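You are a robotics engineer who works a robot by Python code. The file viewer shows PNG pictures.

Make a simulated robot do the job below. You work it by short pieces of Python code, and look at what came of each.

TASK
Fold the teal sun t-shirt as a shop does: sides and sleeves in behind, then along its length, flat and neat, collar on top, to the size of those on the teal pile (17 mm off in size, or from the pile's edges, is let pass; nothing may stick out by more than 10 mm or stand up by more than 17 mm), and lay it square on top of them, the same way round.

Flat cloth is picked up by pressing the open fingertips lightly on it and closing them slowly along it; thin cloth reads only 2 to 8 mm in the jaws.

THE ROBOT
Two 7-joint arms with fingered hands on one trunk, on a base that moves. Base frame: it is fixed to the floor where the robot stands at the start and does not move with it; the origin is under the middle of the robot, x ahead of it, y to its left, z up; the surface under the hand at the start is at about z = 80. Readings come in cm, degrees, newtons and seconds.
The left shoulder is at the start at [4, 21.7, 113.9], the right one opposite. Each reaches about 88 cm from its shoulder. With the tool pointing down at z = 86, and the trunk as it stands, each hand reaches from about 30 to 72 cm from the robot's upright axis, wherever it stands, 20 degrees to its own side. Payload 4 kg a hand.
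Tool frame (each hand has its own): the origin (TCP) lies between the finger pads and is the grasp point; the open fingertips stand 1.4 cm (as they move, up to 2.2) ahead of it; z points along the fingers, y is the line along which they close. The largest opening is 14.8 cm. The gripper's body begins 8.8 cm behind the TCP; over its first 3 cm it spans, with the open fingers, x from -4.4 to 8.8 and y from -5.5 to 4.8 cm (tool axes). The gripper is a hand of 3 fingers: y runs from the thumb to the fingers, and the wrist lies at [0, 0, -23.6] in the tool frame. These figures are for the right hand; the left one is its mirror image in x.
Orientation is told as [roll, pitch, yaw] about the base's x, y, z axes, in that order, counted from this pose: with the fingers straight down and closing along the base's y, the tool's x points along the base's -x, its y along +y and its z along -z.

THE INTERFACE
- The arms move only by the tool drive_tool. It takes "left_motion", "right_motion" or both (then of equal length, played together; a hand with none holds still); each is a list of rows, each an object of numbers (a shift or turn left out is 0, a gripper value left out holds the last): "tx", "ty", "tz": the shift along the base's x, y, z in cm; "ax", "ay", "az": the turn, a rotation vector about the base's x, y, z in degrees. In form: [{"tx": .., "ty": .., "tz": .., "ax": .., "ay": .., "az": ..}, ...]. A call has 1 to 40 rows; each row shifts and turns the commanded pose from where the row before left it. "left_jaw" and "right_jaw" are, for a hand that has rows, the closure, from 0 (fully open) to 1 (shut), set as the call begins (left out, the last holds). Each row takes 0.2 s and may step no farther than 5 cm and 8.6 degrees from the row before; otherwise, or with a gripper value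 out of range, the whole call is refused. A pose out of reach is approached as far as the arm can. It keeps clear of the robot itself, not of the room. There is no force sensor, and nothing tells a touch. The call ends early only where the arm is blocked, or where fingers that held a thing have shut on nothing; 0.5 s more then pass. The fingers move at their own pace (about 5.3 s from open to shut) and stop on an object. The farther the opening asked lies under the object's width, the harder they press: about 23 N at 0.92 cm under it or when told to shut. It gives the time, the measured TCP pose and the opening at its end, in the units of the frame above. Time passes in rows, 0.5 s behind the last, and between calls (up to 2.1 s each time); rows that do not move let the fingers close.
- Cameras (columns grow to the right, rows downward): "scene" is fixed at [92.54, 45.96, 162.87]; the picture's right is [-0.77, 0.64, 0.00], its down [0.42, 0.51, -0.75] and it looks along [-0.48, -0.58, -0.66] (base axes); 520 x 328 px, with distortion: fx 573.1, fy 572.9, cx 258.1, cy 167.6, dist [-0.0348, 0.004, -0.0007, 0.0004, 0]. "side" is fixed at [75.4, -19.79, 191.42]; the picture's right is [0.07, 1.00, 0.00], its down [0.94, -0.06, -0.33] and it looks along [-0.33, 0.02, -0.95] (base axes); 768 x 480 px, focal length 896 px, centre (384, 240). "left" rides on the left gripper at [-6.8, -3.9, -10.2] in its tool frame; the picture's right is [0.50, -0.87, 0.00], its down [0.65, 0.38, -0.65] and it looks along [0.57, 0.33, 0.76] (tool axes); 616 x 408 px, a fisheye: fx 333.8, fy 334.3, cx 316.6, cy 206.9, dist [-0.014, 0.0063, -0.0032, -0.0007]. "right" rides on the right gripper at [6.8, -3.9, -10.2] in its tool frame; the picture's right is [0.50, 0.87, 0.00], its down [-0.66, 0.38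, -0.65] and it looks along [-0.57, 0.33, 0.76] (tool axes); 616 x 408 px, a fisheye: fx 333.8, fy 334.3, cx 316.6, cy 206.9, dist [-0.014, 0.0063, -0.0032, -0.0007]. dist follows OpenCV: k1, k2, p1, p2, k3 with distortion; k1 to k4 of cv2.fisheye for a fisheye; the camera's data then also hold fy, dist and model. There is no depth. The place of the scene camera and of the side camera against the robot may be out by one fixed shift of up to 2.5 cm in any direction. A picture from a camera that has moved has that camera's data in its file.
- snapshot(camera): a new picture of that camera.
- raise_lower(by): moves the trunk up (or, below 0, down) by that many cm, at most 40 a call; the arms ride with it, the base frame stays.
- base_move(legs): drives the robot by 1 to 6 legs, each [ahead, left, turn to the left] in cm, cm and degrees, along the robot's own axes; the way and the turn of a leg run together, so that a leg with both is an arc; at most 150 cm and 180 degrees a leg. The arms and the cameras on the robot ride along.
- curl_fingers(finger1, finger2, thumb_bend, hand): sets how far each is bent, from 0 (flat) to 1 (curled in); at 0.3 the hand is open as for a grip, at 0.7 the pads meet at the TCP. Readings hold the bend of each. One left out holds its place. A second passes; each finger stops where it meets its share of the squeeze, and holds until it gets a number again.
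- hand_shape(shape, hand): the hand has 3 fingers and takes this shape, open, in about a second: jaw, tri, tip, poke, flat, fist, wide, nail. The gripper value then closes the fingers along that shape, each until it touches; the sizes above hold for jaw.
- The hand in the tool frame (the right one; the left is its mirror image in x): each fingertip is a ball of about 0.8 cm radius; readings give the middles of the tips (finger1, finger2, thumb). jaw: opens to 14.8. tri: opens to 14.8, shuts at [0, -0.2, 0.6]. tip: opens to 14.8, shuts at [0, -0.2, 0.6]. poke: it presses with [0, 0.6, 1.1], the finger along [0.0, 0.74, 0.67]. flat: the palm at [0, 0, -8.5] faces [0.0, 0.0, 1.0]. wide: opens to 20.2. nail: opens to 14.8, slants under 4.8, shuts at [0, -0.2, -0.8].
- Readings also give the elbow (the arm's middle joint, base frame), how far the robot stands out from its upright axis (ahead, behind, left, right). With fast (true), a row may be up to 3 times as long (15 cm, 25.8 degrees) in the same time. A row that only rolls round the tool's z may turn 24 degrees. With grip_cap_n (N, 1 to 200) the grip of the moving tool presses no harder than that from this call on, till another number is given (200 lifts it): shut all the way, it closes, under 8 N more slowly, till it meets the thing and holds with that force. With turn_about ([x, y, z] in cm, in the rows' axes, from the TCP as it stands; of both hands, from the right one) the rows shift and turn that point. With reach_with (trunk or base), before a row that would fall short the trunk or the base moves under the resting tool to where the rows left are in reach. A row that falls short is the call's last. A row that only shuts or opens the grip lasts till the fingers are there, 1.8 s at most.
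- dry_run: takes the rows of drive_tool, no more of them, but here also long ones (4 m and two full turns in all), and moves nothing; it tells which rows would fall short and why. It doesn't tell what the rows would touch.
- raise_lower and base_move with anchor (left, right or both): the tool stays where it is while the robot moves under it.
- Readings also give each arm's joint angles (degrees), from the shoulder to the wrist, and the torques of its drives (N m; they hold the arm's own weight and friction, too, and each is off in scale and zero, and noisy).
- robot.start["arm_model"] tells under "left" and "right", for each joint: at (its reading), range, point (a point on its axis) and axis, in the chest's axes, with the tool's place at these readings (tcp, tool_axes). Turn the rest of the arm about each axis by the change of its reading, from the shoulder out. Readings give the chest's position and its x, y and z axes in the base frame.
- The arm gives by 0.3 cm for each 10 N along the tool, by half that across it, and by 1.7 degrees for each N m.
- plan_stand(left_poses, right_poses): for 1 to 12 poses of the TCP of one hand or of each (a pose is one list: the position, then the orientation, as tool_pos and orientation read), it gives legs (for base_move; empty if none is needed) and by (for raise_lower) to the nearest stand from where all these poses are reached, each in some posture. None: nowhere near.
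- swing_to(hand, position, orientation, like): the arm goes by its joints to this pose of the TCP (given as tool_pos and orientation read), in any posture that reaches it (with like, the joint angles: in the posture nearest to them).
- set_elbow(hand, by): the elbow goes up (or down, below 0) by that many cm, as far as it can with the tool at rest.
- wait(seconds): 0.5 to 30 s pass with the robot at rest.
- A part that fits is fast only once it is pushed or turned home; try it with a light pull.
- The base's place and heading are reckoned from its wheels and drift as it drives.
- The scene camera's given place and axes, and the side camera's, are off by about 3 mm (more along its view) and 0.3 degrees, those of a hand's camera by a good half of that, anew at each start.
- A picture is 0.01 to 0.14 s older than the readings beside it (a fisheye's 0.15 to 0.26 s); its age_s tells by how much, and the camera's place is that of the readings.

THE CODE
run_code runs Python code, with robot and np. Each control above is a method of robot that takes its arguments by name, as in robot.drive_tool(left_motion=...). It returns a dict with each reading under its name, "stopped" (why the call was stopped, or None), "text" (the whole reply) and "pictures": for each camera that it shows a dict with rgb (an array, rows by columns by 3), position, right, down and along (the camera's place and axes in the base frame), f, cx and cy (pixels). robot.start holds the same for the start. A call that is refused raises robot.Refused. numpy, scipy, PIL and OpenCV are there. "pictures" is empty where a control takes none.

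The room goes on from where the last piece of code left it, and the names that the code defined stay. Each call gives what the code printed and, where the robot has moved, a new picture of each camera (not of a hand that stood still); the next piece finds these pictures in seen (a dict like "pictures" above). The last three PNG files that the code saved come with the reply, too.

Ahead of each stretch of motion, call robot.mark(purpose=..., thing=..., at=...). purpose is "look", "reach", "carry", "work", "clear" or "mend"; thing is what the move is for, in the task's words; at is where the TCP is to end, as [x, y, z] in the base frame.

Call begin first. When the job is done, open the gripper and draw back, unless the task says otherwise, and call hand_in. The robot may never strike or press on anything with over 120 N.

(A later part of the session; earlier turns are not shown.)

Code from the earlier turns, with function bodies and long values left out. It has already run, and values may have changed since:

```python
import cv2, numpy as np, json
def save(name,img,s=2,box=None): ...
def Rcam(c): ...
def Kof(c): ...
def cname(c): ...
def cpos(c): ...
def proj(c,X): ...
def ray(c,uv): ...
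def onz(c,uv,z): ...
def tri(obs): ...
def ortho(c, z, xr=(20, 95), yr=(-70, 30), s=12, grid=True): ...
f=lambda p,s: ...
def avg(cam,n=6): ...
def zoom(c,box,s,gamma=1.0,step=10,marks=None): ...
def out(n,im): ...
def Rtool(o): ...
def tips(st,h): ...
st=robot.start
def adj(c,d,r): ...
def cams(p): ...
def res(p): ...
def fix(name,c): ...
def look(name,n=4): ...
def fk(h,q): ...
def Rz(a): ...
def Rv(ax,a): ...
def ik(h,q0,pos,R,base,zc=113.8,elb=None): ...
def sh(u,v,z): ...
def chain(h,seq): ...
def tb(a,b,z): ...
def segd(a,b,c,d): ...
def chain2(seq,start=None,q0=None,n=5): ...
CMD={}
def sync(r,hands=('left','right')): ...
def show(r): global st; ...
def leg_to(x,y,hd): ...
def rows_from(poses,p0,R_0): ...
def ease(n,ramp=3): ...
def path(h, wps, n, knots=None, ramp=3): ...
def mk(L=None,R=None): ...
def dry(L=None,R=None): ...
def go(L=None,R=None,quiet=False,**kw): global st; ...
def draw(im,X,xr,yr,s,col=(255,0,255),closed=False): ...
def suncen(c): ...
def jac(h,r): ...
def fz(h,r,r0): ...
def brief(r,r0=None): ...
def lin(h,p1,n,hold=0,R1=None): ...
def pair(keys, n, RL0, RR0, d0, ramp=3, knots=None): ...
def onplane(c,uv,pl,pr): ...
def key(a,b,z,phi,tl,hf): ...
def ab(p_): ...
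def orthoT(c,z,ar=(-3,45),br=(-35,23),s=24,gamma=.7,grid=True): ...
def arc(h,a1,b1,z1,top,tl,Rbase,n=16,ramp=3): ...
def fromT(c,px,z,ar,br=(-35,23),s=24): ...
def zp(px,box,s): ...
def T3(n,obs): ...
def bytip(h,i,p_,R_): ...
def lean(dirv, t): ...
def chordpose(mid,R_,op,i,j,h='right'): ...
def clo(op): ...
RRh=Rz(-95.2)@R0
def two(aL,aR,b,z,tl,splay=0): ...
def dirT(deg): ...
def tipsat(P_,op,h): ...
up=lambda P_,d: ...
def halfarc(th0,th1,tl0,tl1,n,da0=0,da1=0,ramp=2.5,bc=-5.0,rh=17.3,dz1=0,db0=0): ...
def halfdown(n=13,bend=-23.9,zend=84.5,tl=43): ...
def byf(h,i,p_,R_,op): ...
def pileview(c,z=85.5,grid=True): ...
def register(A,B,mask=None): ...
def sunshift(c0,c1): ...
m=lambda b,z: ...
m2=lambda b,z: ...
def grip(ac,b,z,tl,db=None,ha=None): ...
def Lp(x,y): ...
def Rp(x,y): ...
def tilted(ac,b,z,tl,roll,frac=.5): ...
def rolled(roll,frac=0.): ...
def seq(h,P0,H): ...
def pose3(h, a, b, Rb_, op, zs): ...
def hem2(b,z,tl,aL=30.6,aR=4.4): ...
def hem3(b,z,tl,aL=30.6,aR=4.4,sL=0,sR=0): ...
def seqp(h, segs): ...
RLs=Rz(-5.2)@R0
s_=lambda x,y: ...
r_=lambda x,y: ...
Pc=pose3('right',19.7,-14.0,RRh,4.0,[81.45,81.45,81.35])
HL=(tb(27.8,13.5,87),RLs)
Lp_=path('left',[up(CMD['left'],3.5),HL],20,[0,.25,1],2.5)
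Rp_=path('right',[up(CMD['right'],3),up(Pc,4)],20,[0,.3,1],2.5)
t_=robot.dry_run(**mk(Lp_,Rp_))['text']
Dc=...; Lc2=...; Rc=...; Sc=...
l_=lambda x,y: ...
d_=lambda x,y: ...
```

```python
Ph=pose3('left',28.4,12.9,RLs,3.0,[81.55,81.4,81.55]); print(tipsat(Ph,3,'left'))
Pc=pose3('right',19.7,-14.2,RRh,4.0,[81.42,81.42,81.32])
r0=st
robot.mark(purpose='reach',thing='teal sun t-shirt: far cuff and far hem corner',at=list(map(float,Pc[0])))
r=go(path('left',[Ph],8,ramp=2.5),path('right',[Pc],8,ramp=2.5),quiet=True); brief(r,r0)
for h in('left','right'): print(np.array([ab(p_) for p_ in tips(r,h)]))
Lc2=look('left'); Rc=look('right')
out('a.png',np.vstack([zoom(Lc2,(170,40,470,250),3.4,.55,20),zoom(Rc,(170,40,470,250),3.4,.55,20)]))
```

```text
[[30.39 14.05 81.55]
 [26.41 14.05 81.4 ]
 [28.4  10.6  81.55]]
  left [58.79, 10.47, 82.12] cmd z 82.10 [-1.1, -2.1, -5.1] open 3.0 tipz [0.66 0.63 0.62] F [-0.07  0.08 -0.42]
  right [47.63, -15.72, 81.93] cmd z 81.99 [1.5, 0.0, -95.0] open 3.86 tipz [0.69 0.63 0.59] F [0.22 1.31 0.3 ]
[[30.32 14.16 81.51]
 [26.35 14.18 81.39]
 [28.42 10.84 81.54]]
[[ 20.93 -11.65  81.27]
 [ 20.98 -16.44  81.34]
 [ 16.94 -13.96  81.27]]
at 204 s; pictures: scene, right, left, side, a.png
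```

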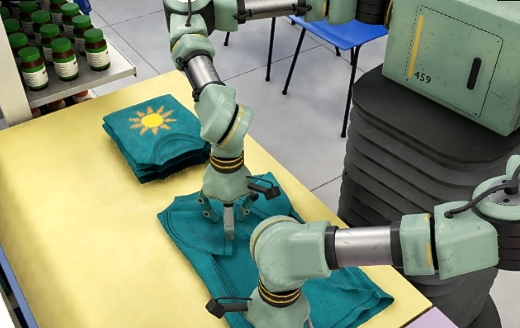

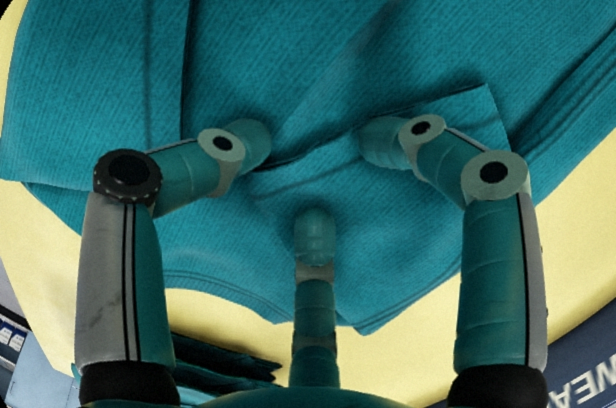

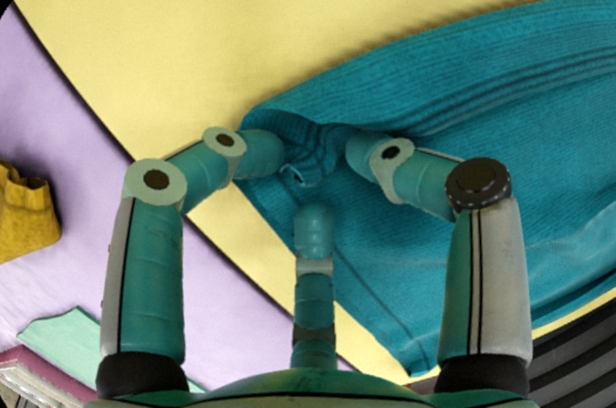

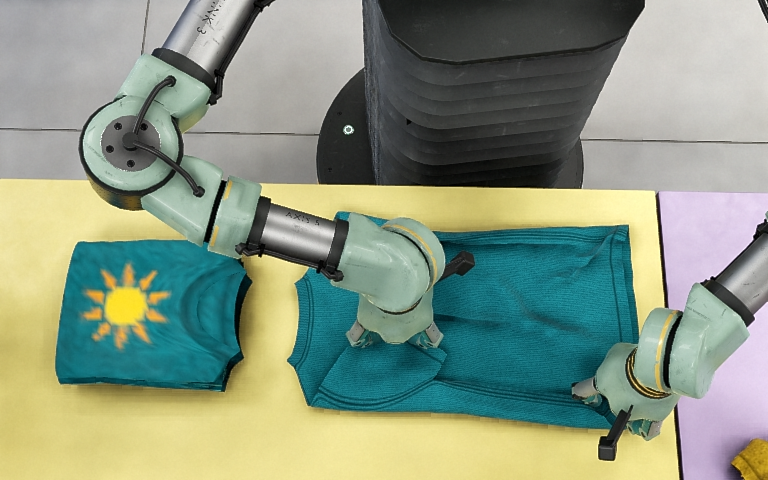

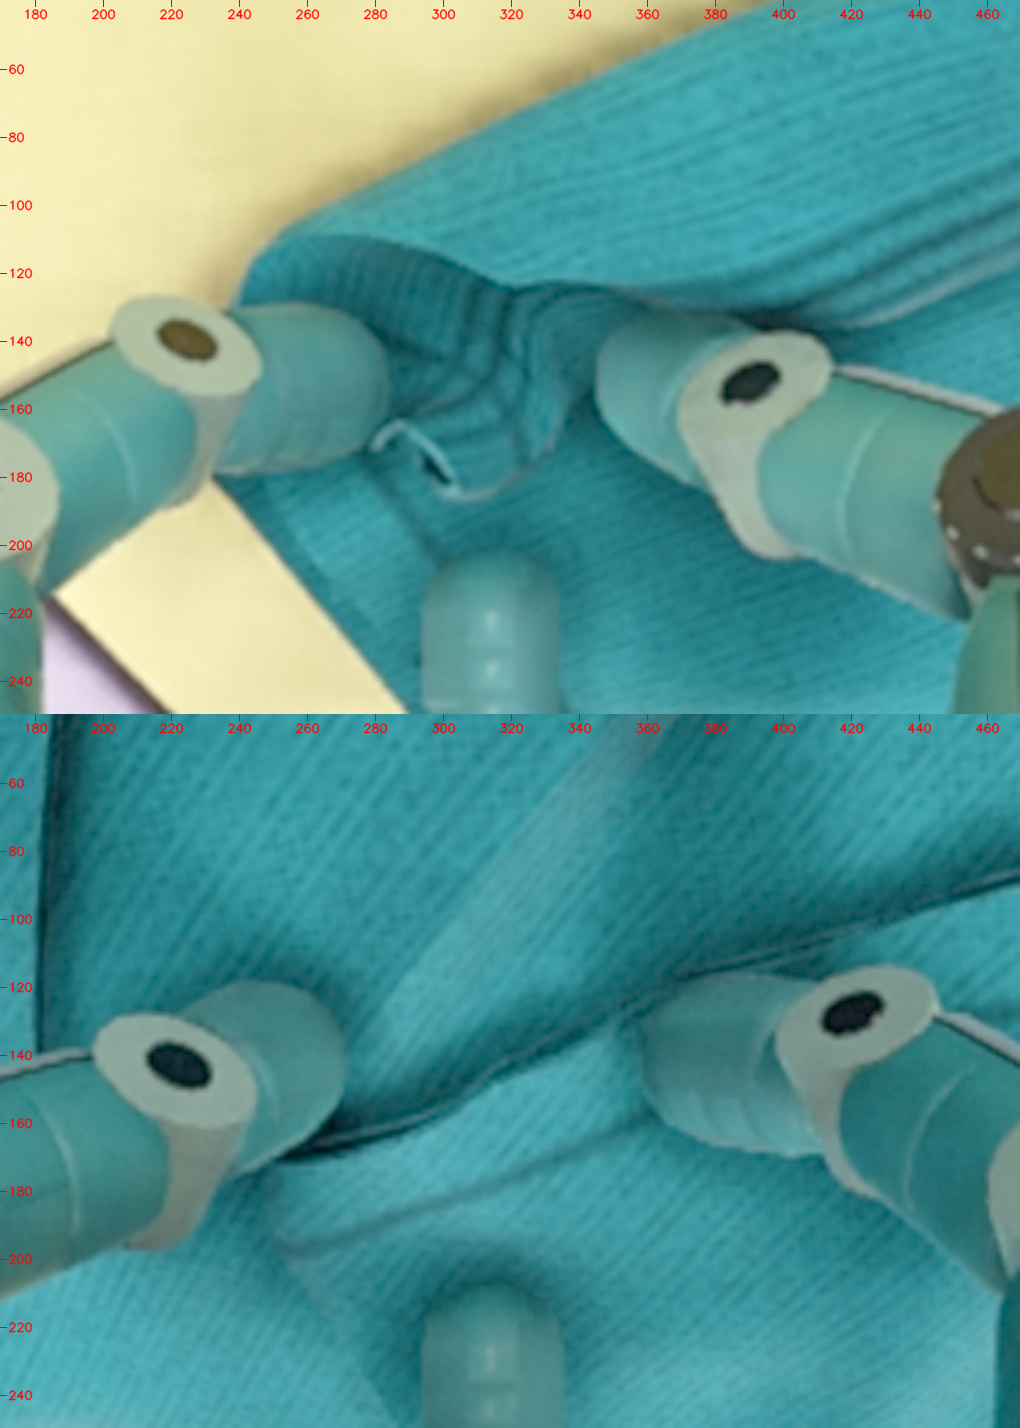

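```python
robot.mark(purpose='work',thing='teal sun t-shirt: fold the far side and sleeve in',at=list(map(float,tb(14.0,-14.3,83))))
r=go(lin('left',Ph[0]+[0,0,.05],2,8),lin('right',Pc[0]+[0,0,.08],2,8),quiet=True,left_jaw=1,right_jaw=1); brief(r,r0)
r=go(path('left',[(tb(26.5,13.3,84.6),RLs)],6,ramp=2),path('right',[(tb(18.7,-14.3,84.4),RRh)],6,ramp=2),quiet=True); brief(r,r0)
Sc=look('scene'); Dc=look('side'); Lc2=look('left'); Rc=look('right')
out('a.png',np.vstack([zoom(Lc2,(0,0,616,408),1.6,.6,20),zoom(Rc,(0,0,616,408),1.6,.6,20)]))
out('b.png',zoom(Sc,(140,150,330,310),6,.6,10))
out('c.png',orthoT(Dc,80.5,(-3,38),(-30,24),22))
```

```text
left [58.78, 10.46, 82.18] cmd z 82.15 [-1.1, -2.1, -5.2] open 0.0 tipz [0.83 0.6  0.68] F [ 0.96 -0.72  0.68]
  right [47.62, -15.76, 82.12] cmd z 82.07 [1.5, -0.1, -95.0] open 0.0 tipz [0.7  0.76 0.68] F [1.76 1.29 0.41]
  left [56.94, 10.98, 84.57] cmd z 84.60 [-0.1, 0.0, -5.2] open 0.0 tipz [0.83 0.6  0.68] F [-0.05 -0.44 -0.51]
  right [46.66, -15.75, 84.34] cmd z 84.40 [0.3, 0.1, -95.0] open 0.0 tipz [0.7  0.76 0.68] F [ 1.17  0.85 -2.26]
at 209 s; pictures: scene, right, left, side, a.png, b.png, c.png
```

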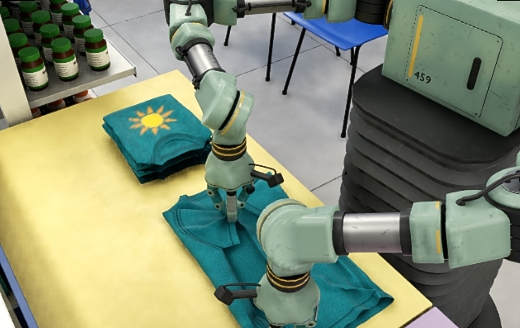

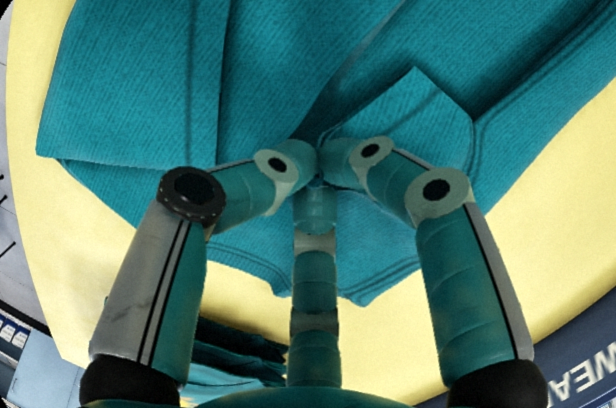

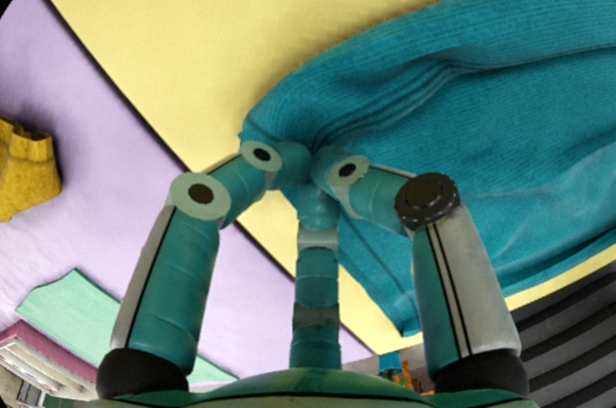

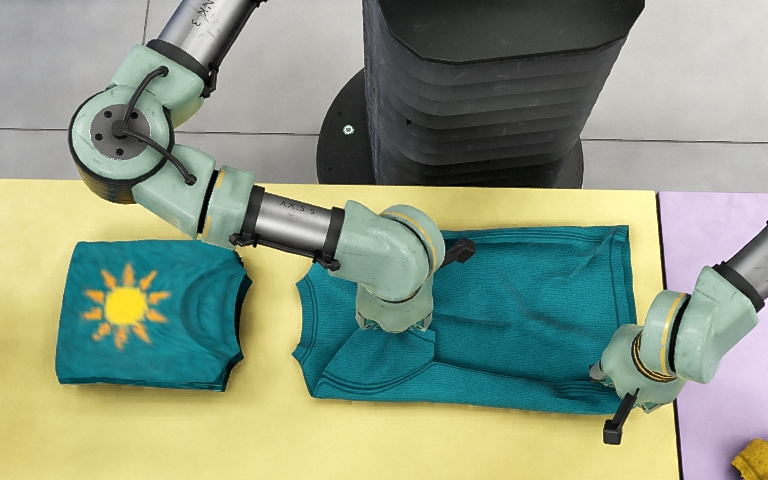

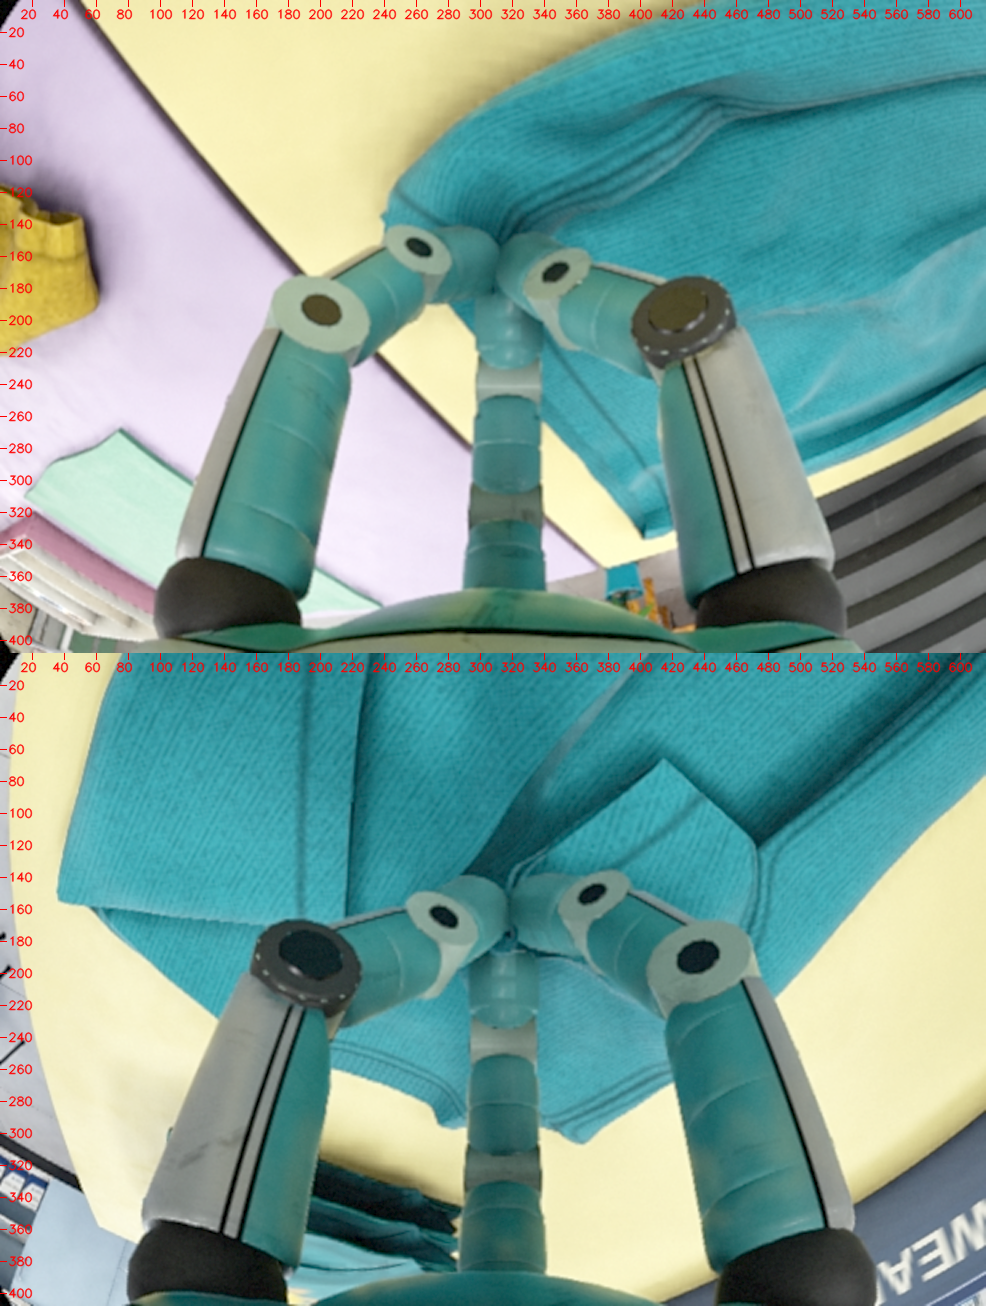

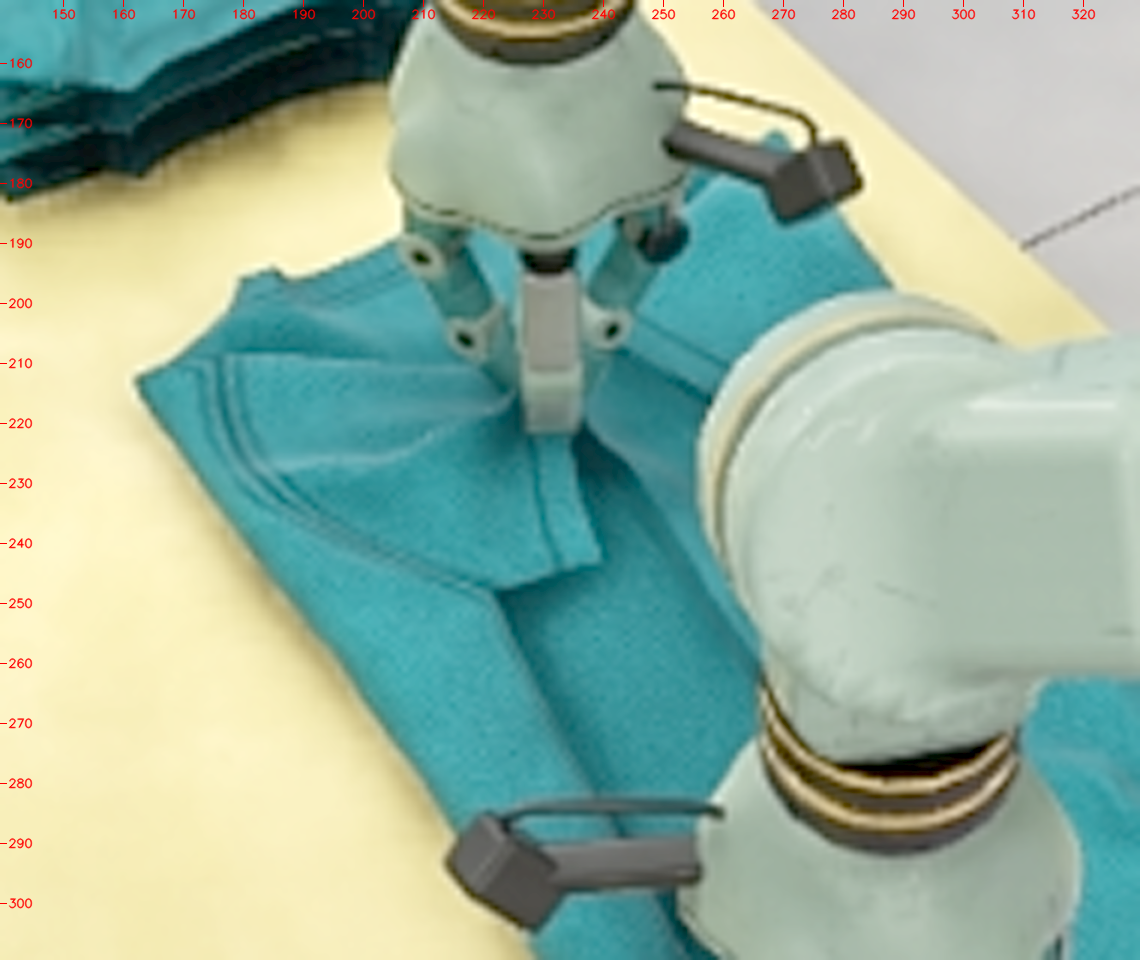

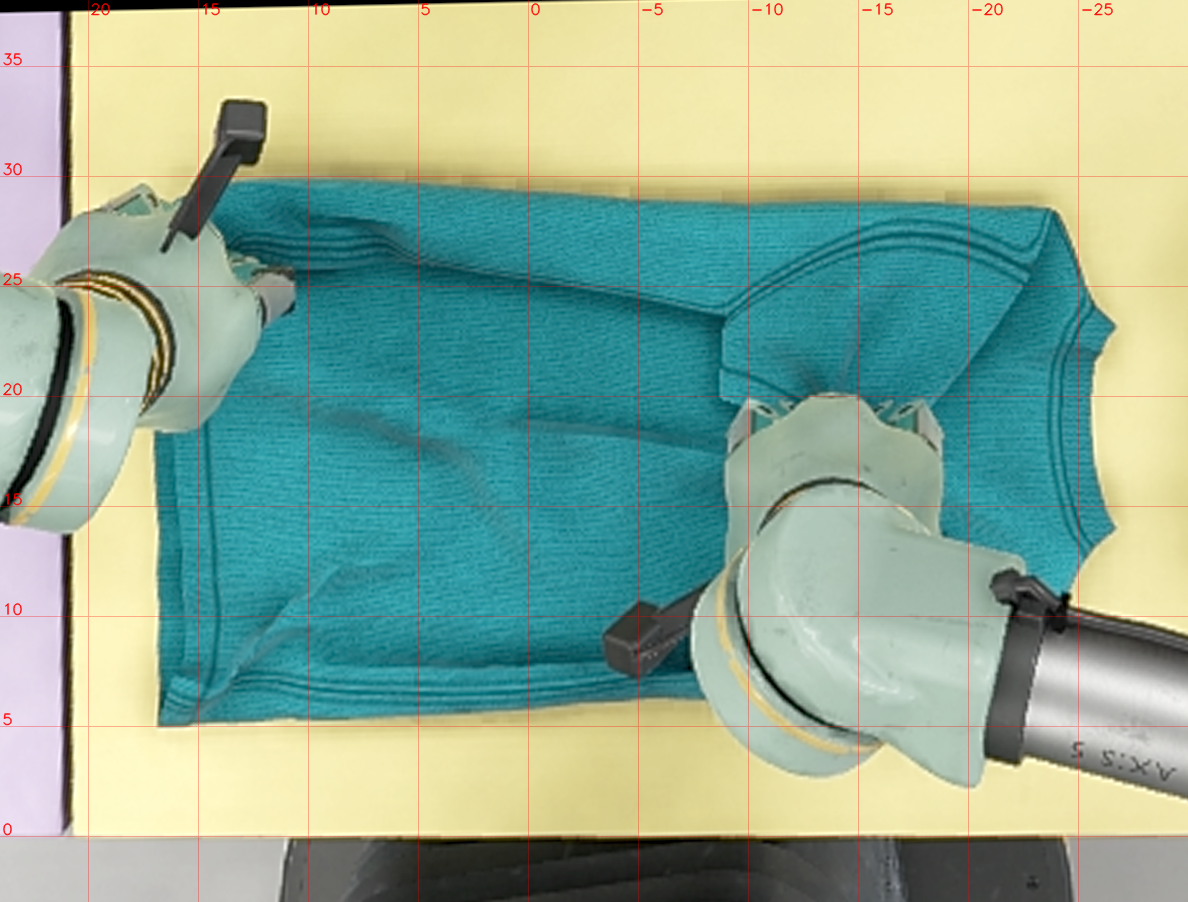

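```python
Rc=look('right',8); Sc=look('scene',12)
out('a.png',zoom(Rc,(200,0,480,320),3.6,.5,20))
g=zoom(Sc,(195,185,285,280),11,.6,10).astype(float); g=np.clip((g-g.mean((0,1)))*2+g.mean((0,1)),0,255).astype(np.uint8); out('b.png',g)
```

```text
at 209 s; pictures: a.png, b.png
```

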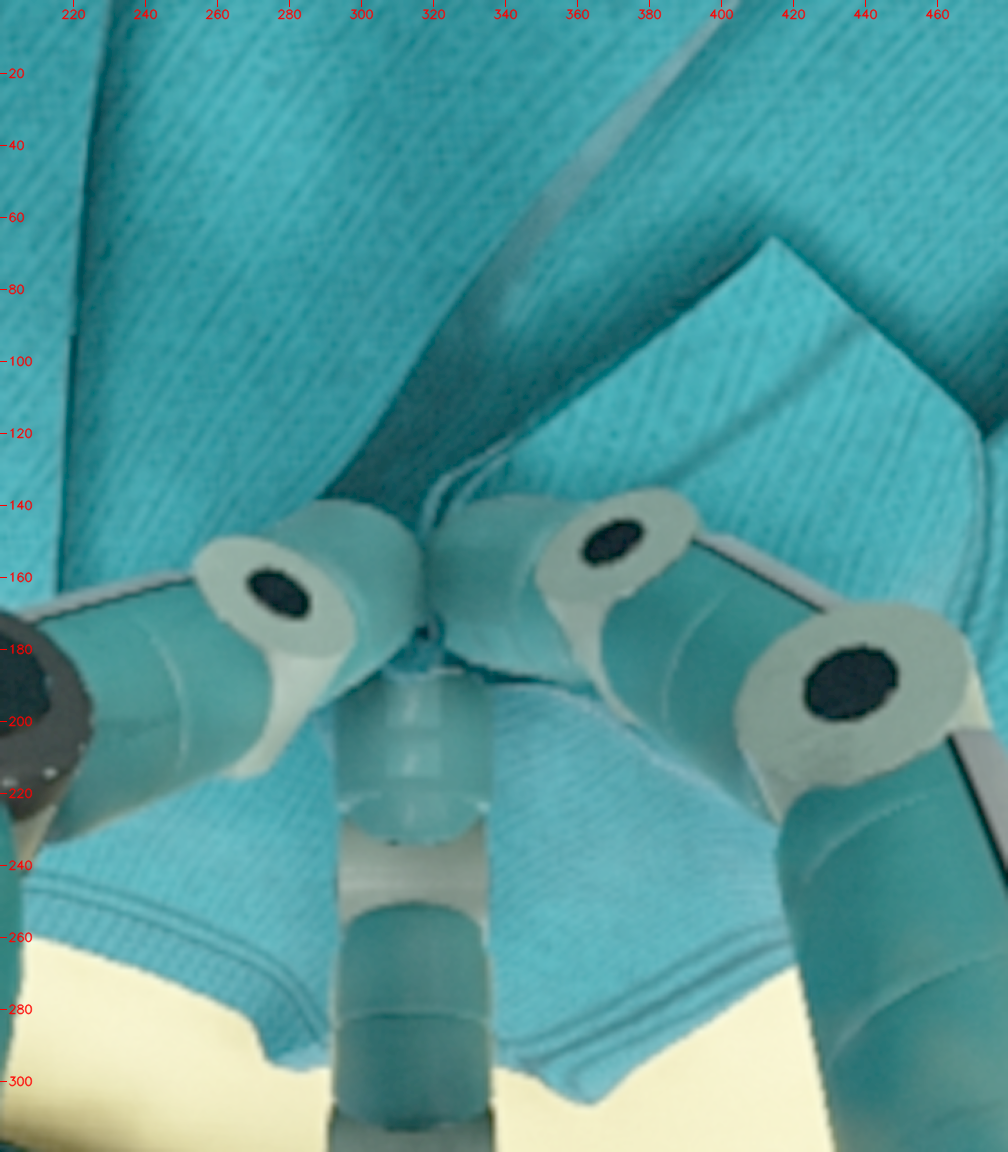

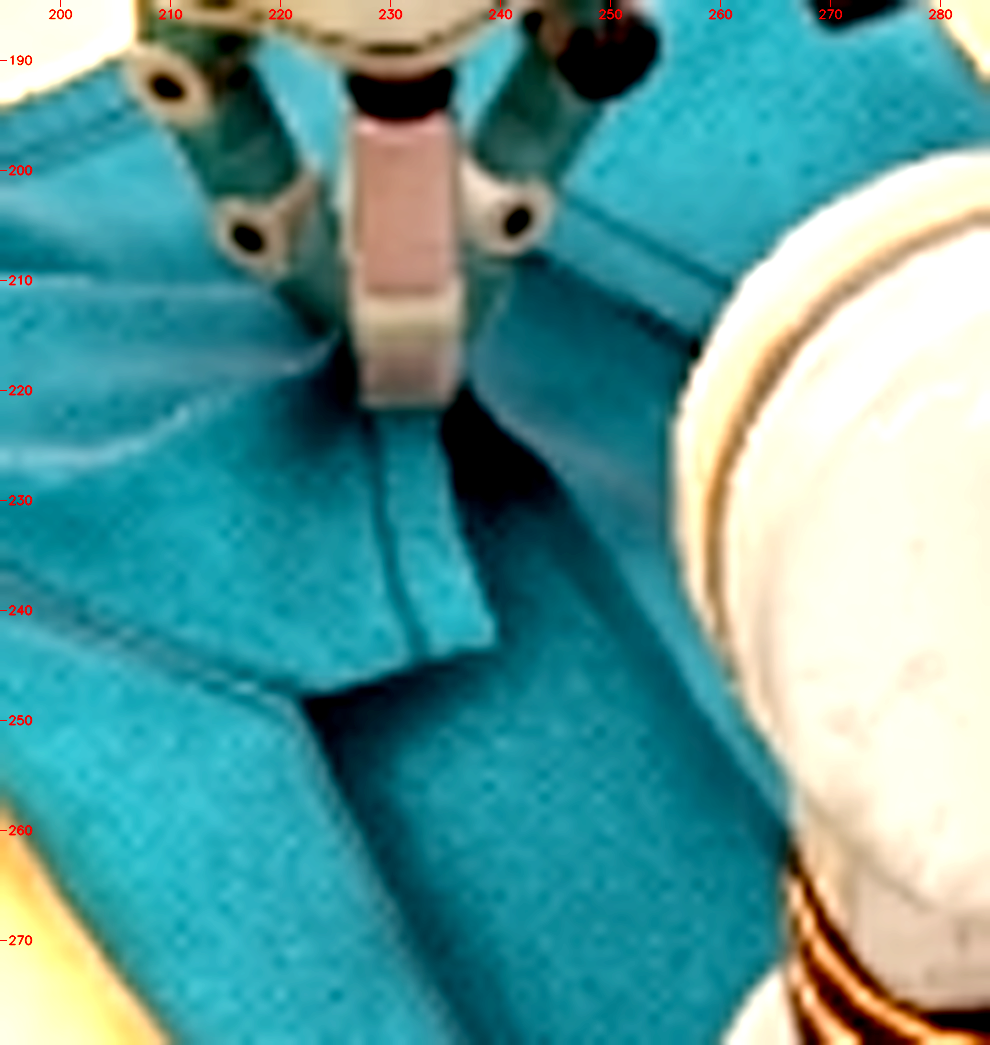

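```python
print(st['right_fingertips'],st['right_bend'],st['left_fingertips'])
robot.mark(purpose='mend',thing='teal sun t-shirt: free the back from the cuff pinch',at=list(map(float,CMD['right'][0])))
r=robot.curl_fingers(thumb_bend=0.6,hand='right'); st=r
print(r['right_fingertips'],r['right_bend'],r['stopped'])
Rc=look('right',6); Sc=look('scene',10); Dc=look('side')
out('a.png',zoom(Rc,(160,0,500,320),3.2,.5,20))
g=zoom(Sc,(155,175,285,280),8,.6,10).astype(float); g=np.clip((g-g.mean((0,1)))*1.7+g.mean((0,1)),0,255).astype(np.uint8); out('b.png',g)
```

```text
[[0.82, 0.46, 0.7], [-0.84, 0.49, 0.76], [-0.01, -0.71, 0.68]] [0.69, 0.68, 0.7] [[-0.76, 0.56, 0.83], [0.56, 0.15, 0.6], [0.02, -0.67, 0.68]]
[[0.84, -1.05, 0.31], [-0.73, -1.0, 0.37], [-0.05, -2.73, 0.56]] [0.72, 0.73, 0.6] None
at 210 s; pictures: scene, right, side, a.png, b.png
```

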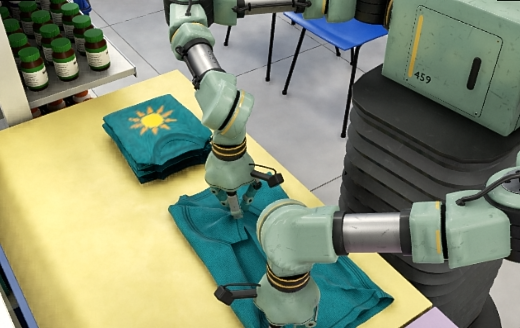

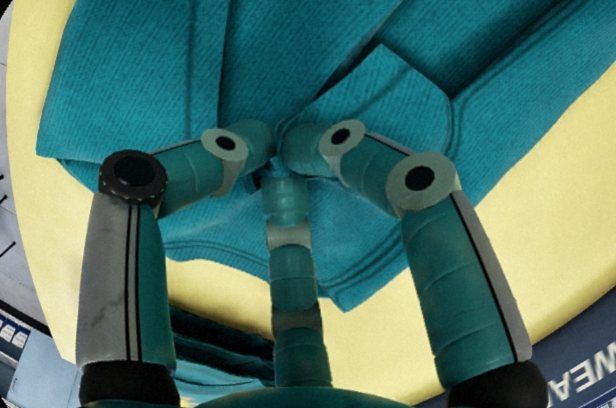

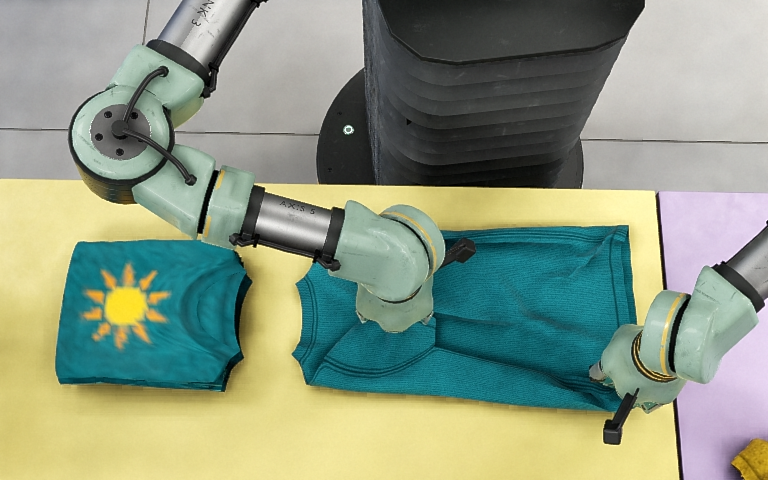

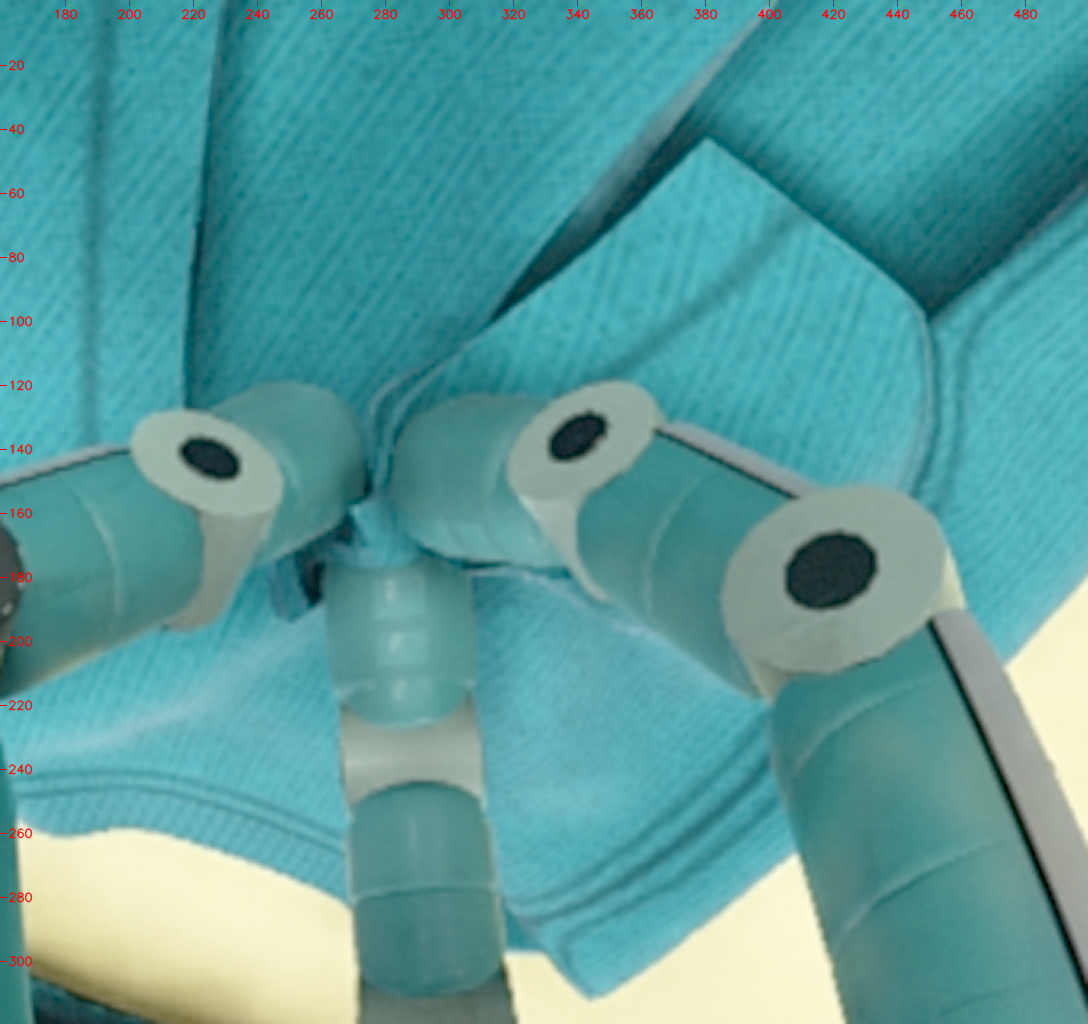

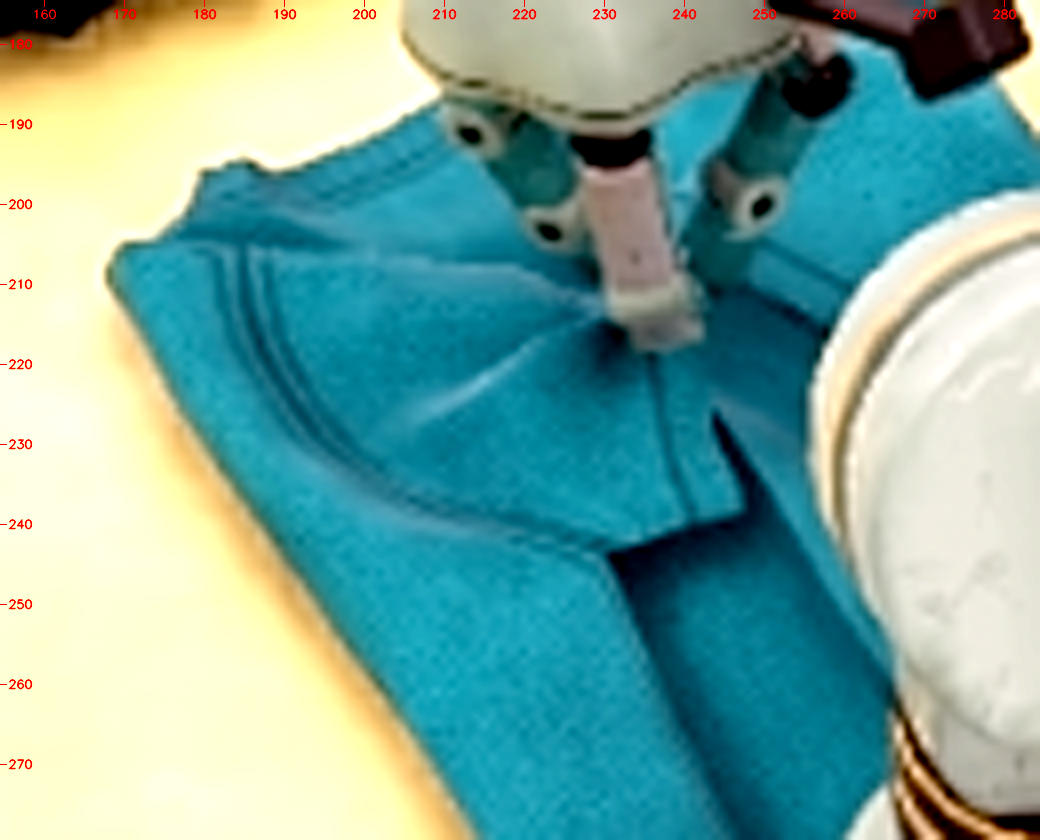

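```python
out('c.png',orthoT(Dc,80.7,(0,34),(-30,20),24))
print(np.array([ab(p_) for p_ in tips(st,'right')]),np.array([ab(p_) for p_ in tips(st,'left')]))
s_=lambda x,y: zp((x,y),(155,175),8); r_=lambda x,y: zp((x,y),(160,0),3.2)
T3('armpit',[(Sc,s_(607,553)),(Rc,r_(930,320))])
T3('cuff corner',[(Sc,s_(745,510)),(Rc,r_(708,137))])
T3('shoulder fold',[(Sc,s_(108,272)),(Rc,r_(592,997))])
```

```text
[[ 17.61 -13.27  84.03]
 [ 17.67 -14.84  83.96]
 [ 15.94 -14.17  83.77]] [[27.25 13.98 83.73]
 [25.93 13.57 83.96]
 [26.47 12.75 83.88]]
armpit [22.1  -8.75 82.11] [0.0, 0.0]
cuff corner [18.46 -8.52 81.49] [0.01, 0.01]
shoulder fold [ 27.09 -24.01  81.74] [0.27, 0.27]
at 210 s; pictures: c.png
```

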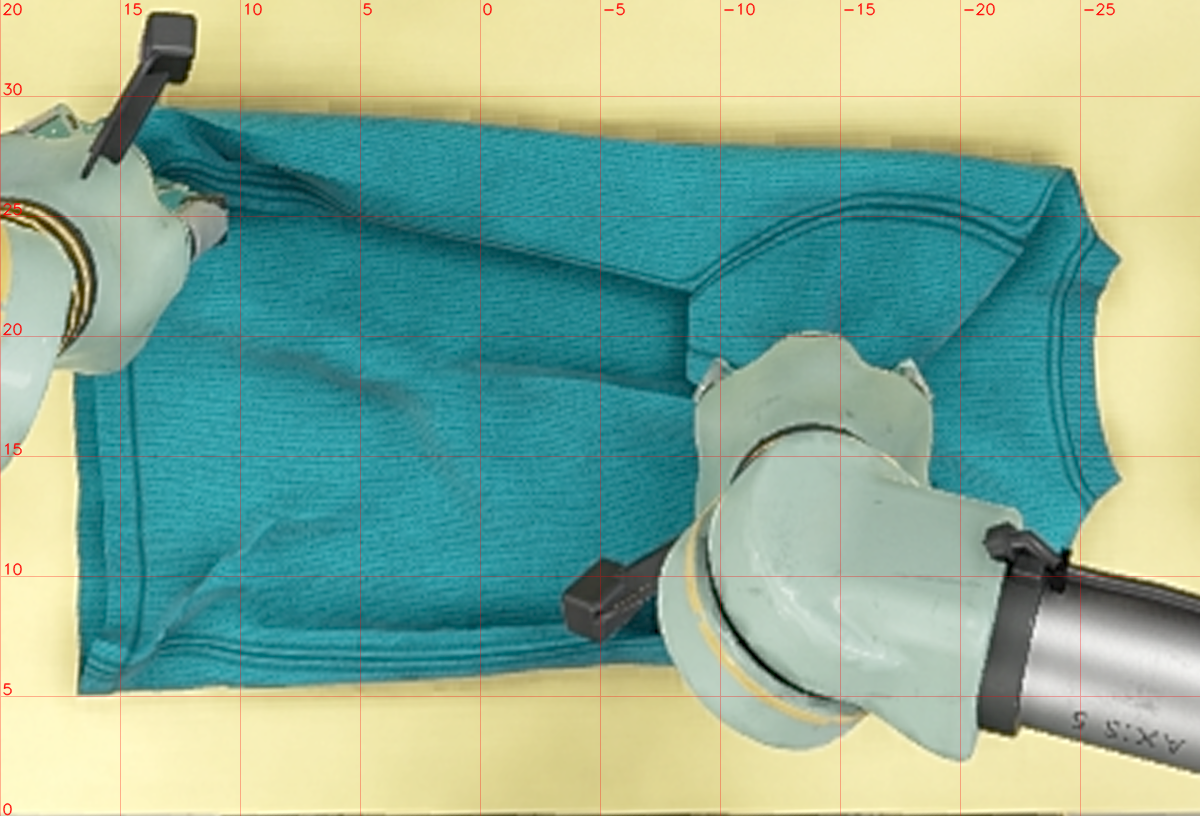

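```python
robot.mark(purpose='work',thing='teal sun t-shirt: fold the far side and sleeve in',at=list(map(float,tb(21.0,14.0,82.6))))
r=go(path('left',[(tb(23.5,13.8,85.3),RLs),(tb(21.0,14.2,82.7),RLs)],11,ramp=2.5),path('right',[(tb(18.0,-14.1,84.3),RRh),(tb(17.3,-13.9,82.9),RRh)],11,ramp=2.5),quiet=True); brief(r,r0)
Sc=look('scene'); Dc=look('side'); Lc2=look('left'); Rc=look('right')
out('a.png',np.vstack([zoom(Lc2,(0,0,616,408),1.6,.6,20),zoom(Rc,(0,0,616,408),1.6,.6,20)]))
out('b.png',zoom(Sc,(140,150,330,328),6,.6,10))
out('c.png',orthoT(Dc,80.7,(0,34),(-30,20),24))
```

```text
left [51.52, 12.39, 82.69] cmd z 82.70 [-0.1, 0.0, -5.2] open 0.0 tipz [0.83 0.6  0.68] F [ 2.01 -0.64 -1.04]
  right [45.28, -15.18, 82.9] cmd z 82.90 [0.3, 0.1, -95.0] open 0.41 tipz [0.31 0.37 0.56] F [ 1.08  1.97 -1.29]
at 213 s; pictures: scene, right, left, side, a.png, b.png, c.png
```

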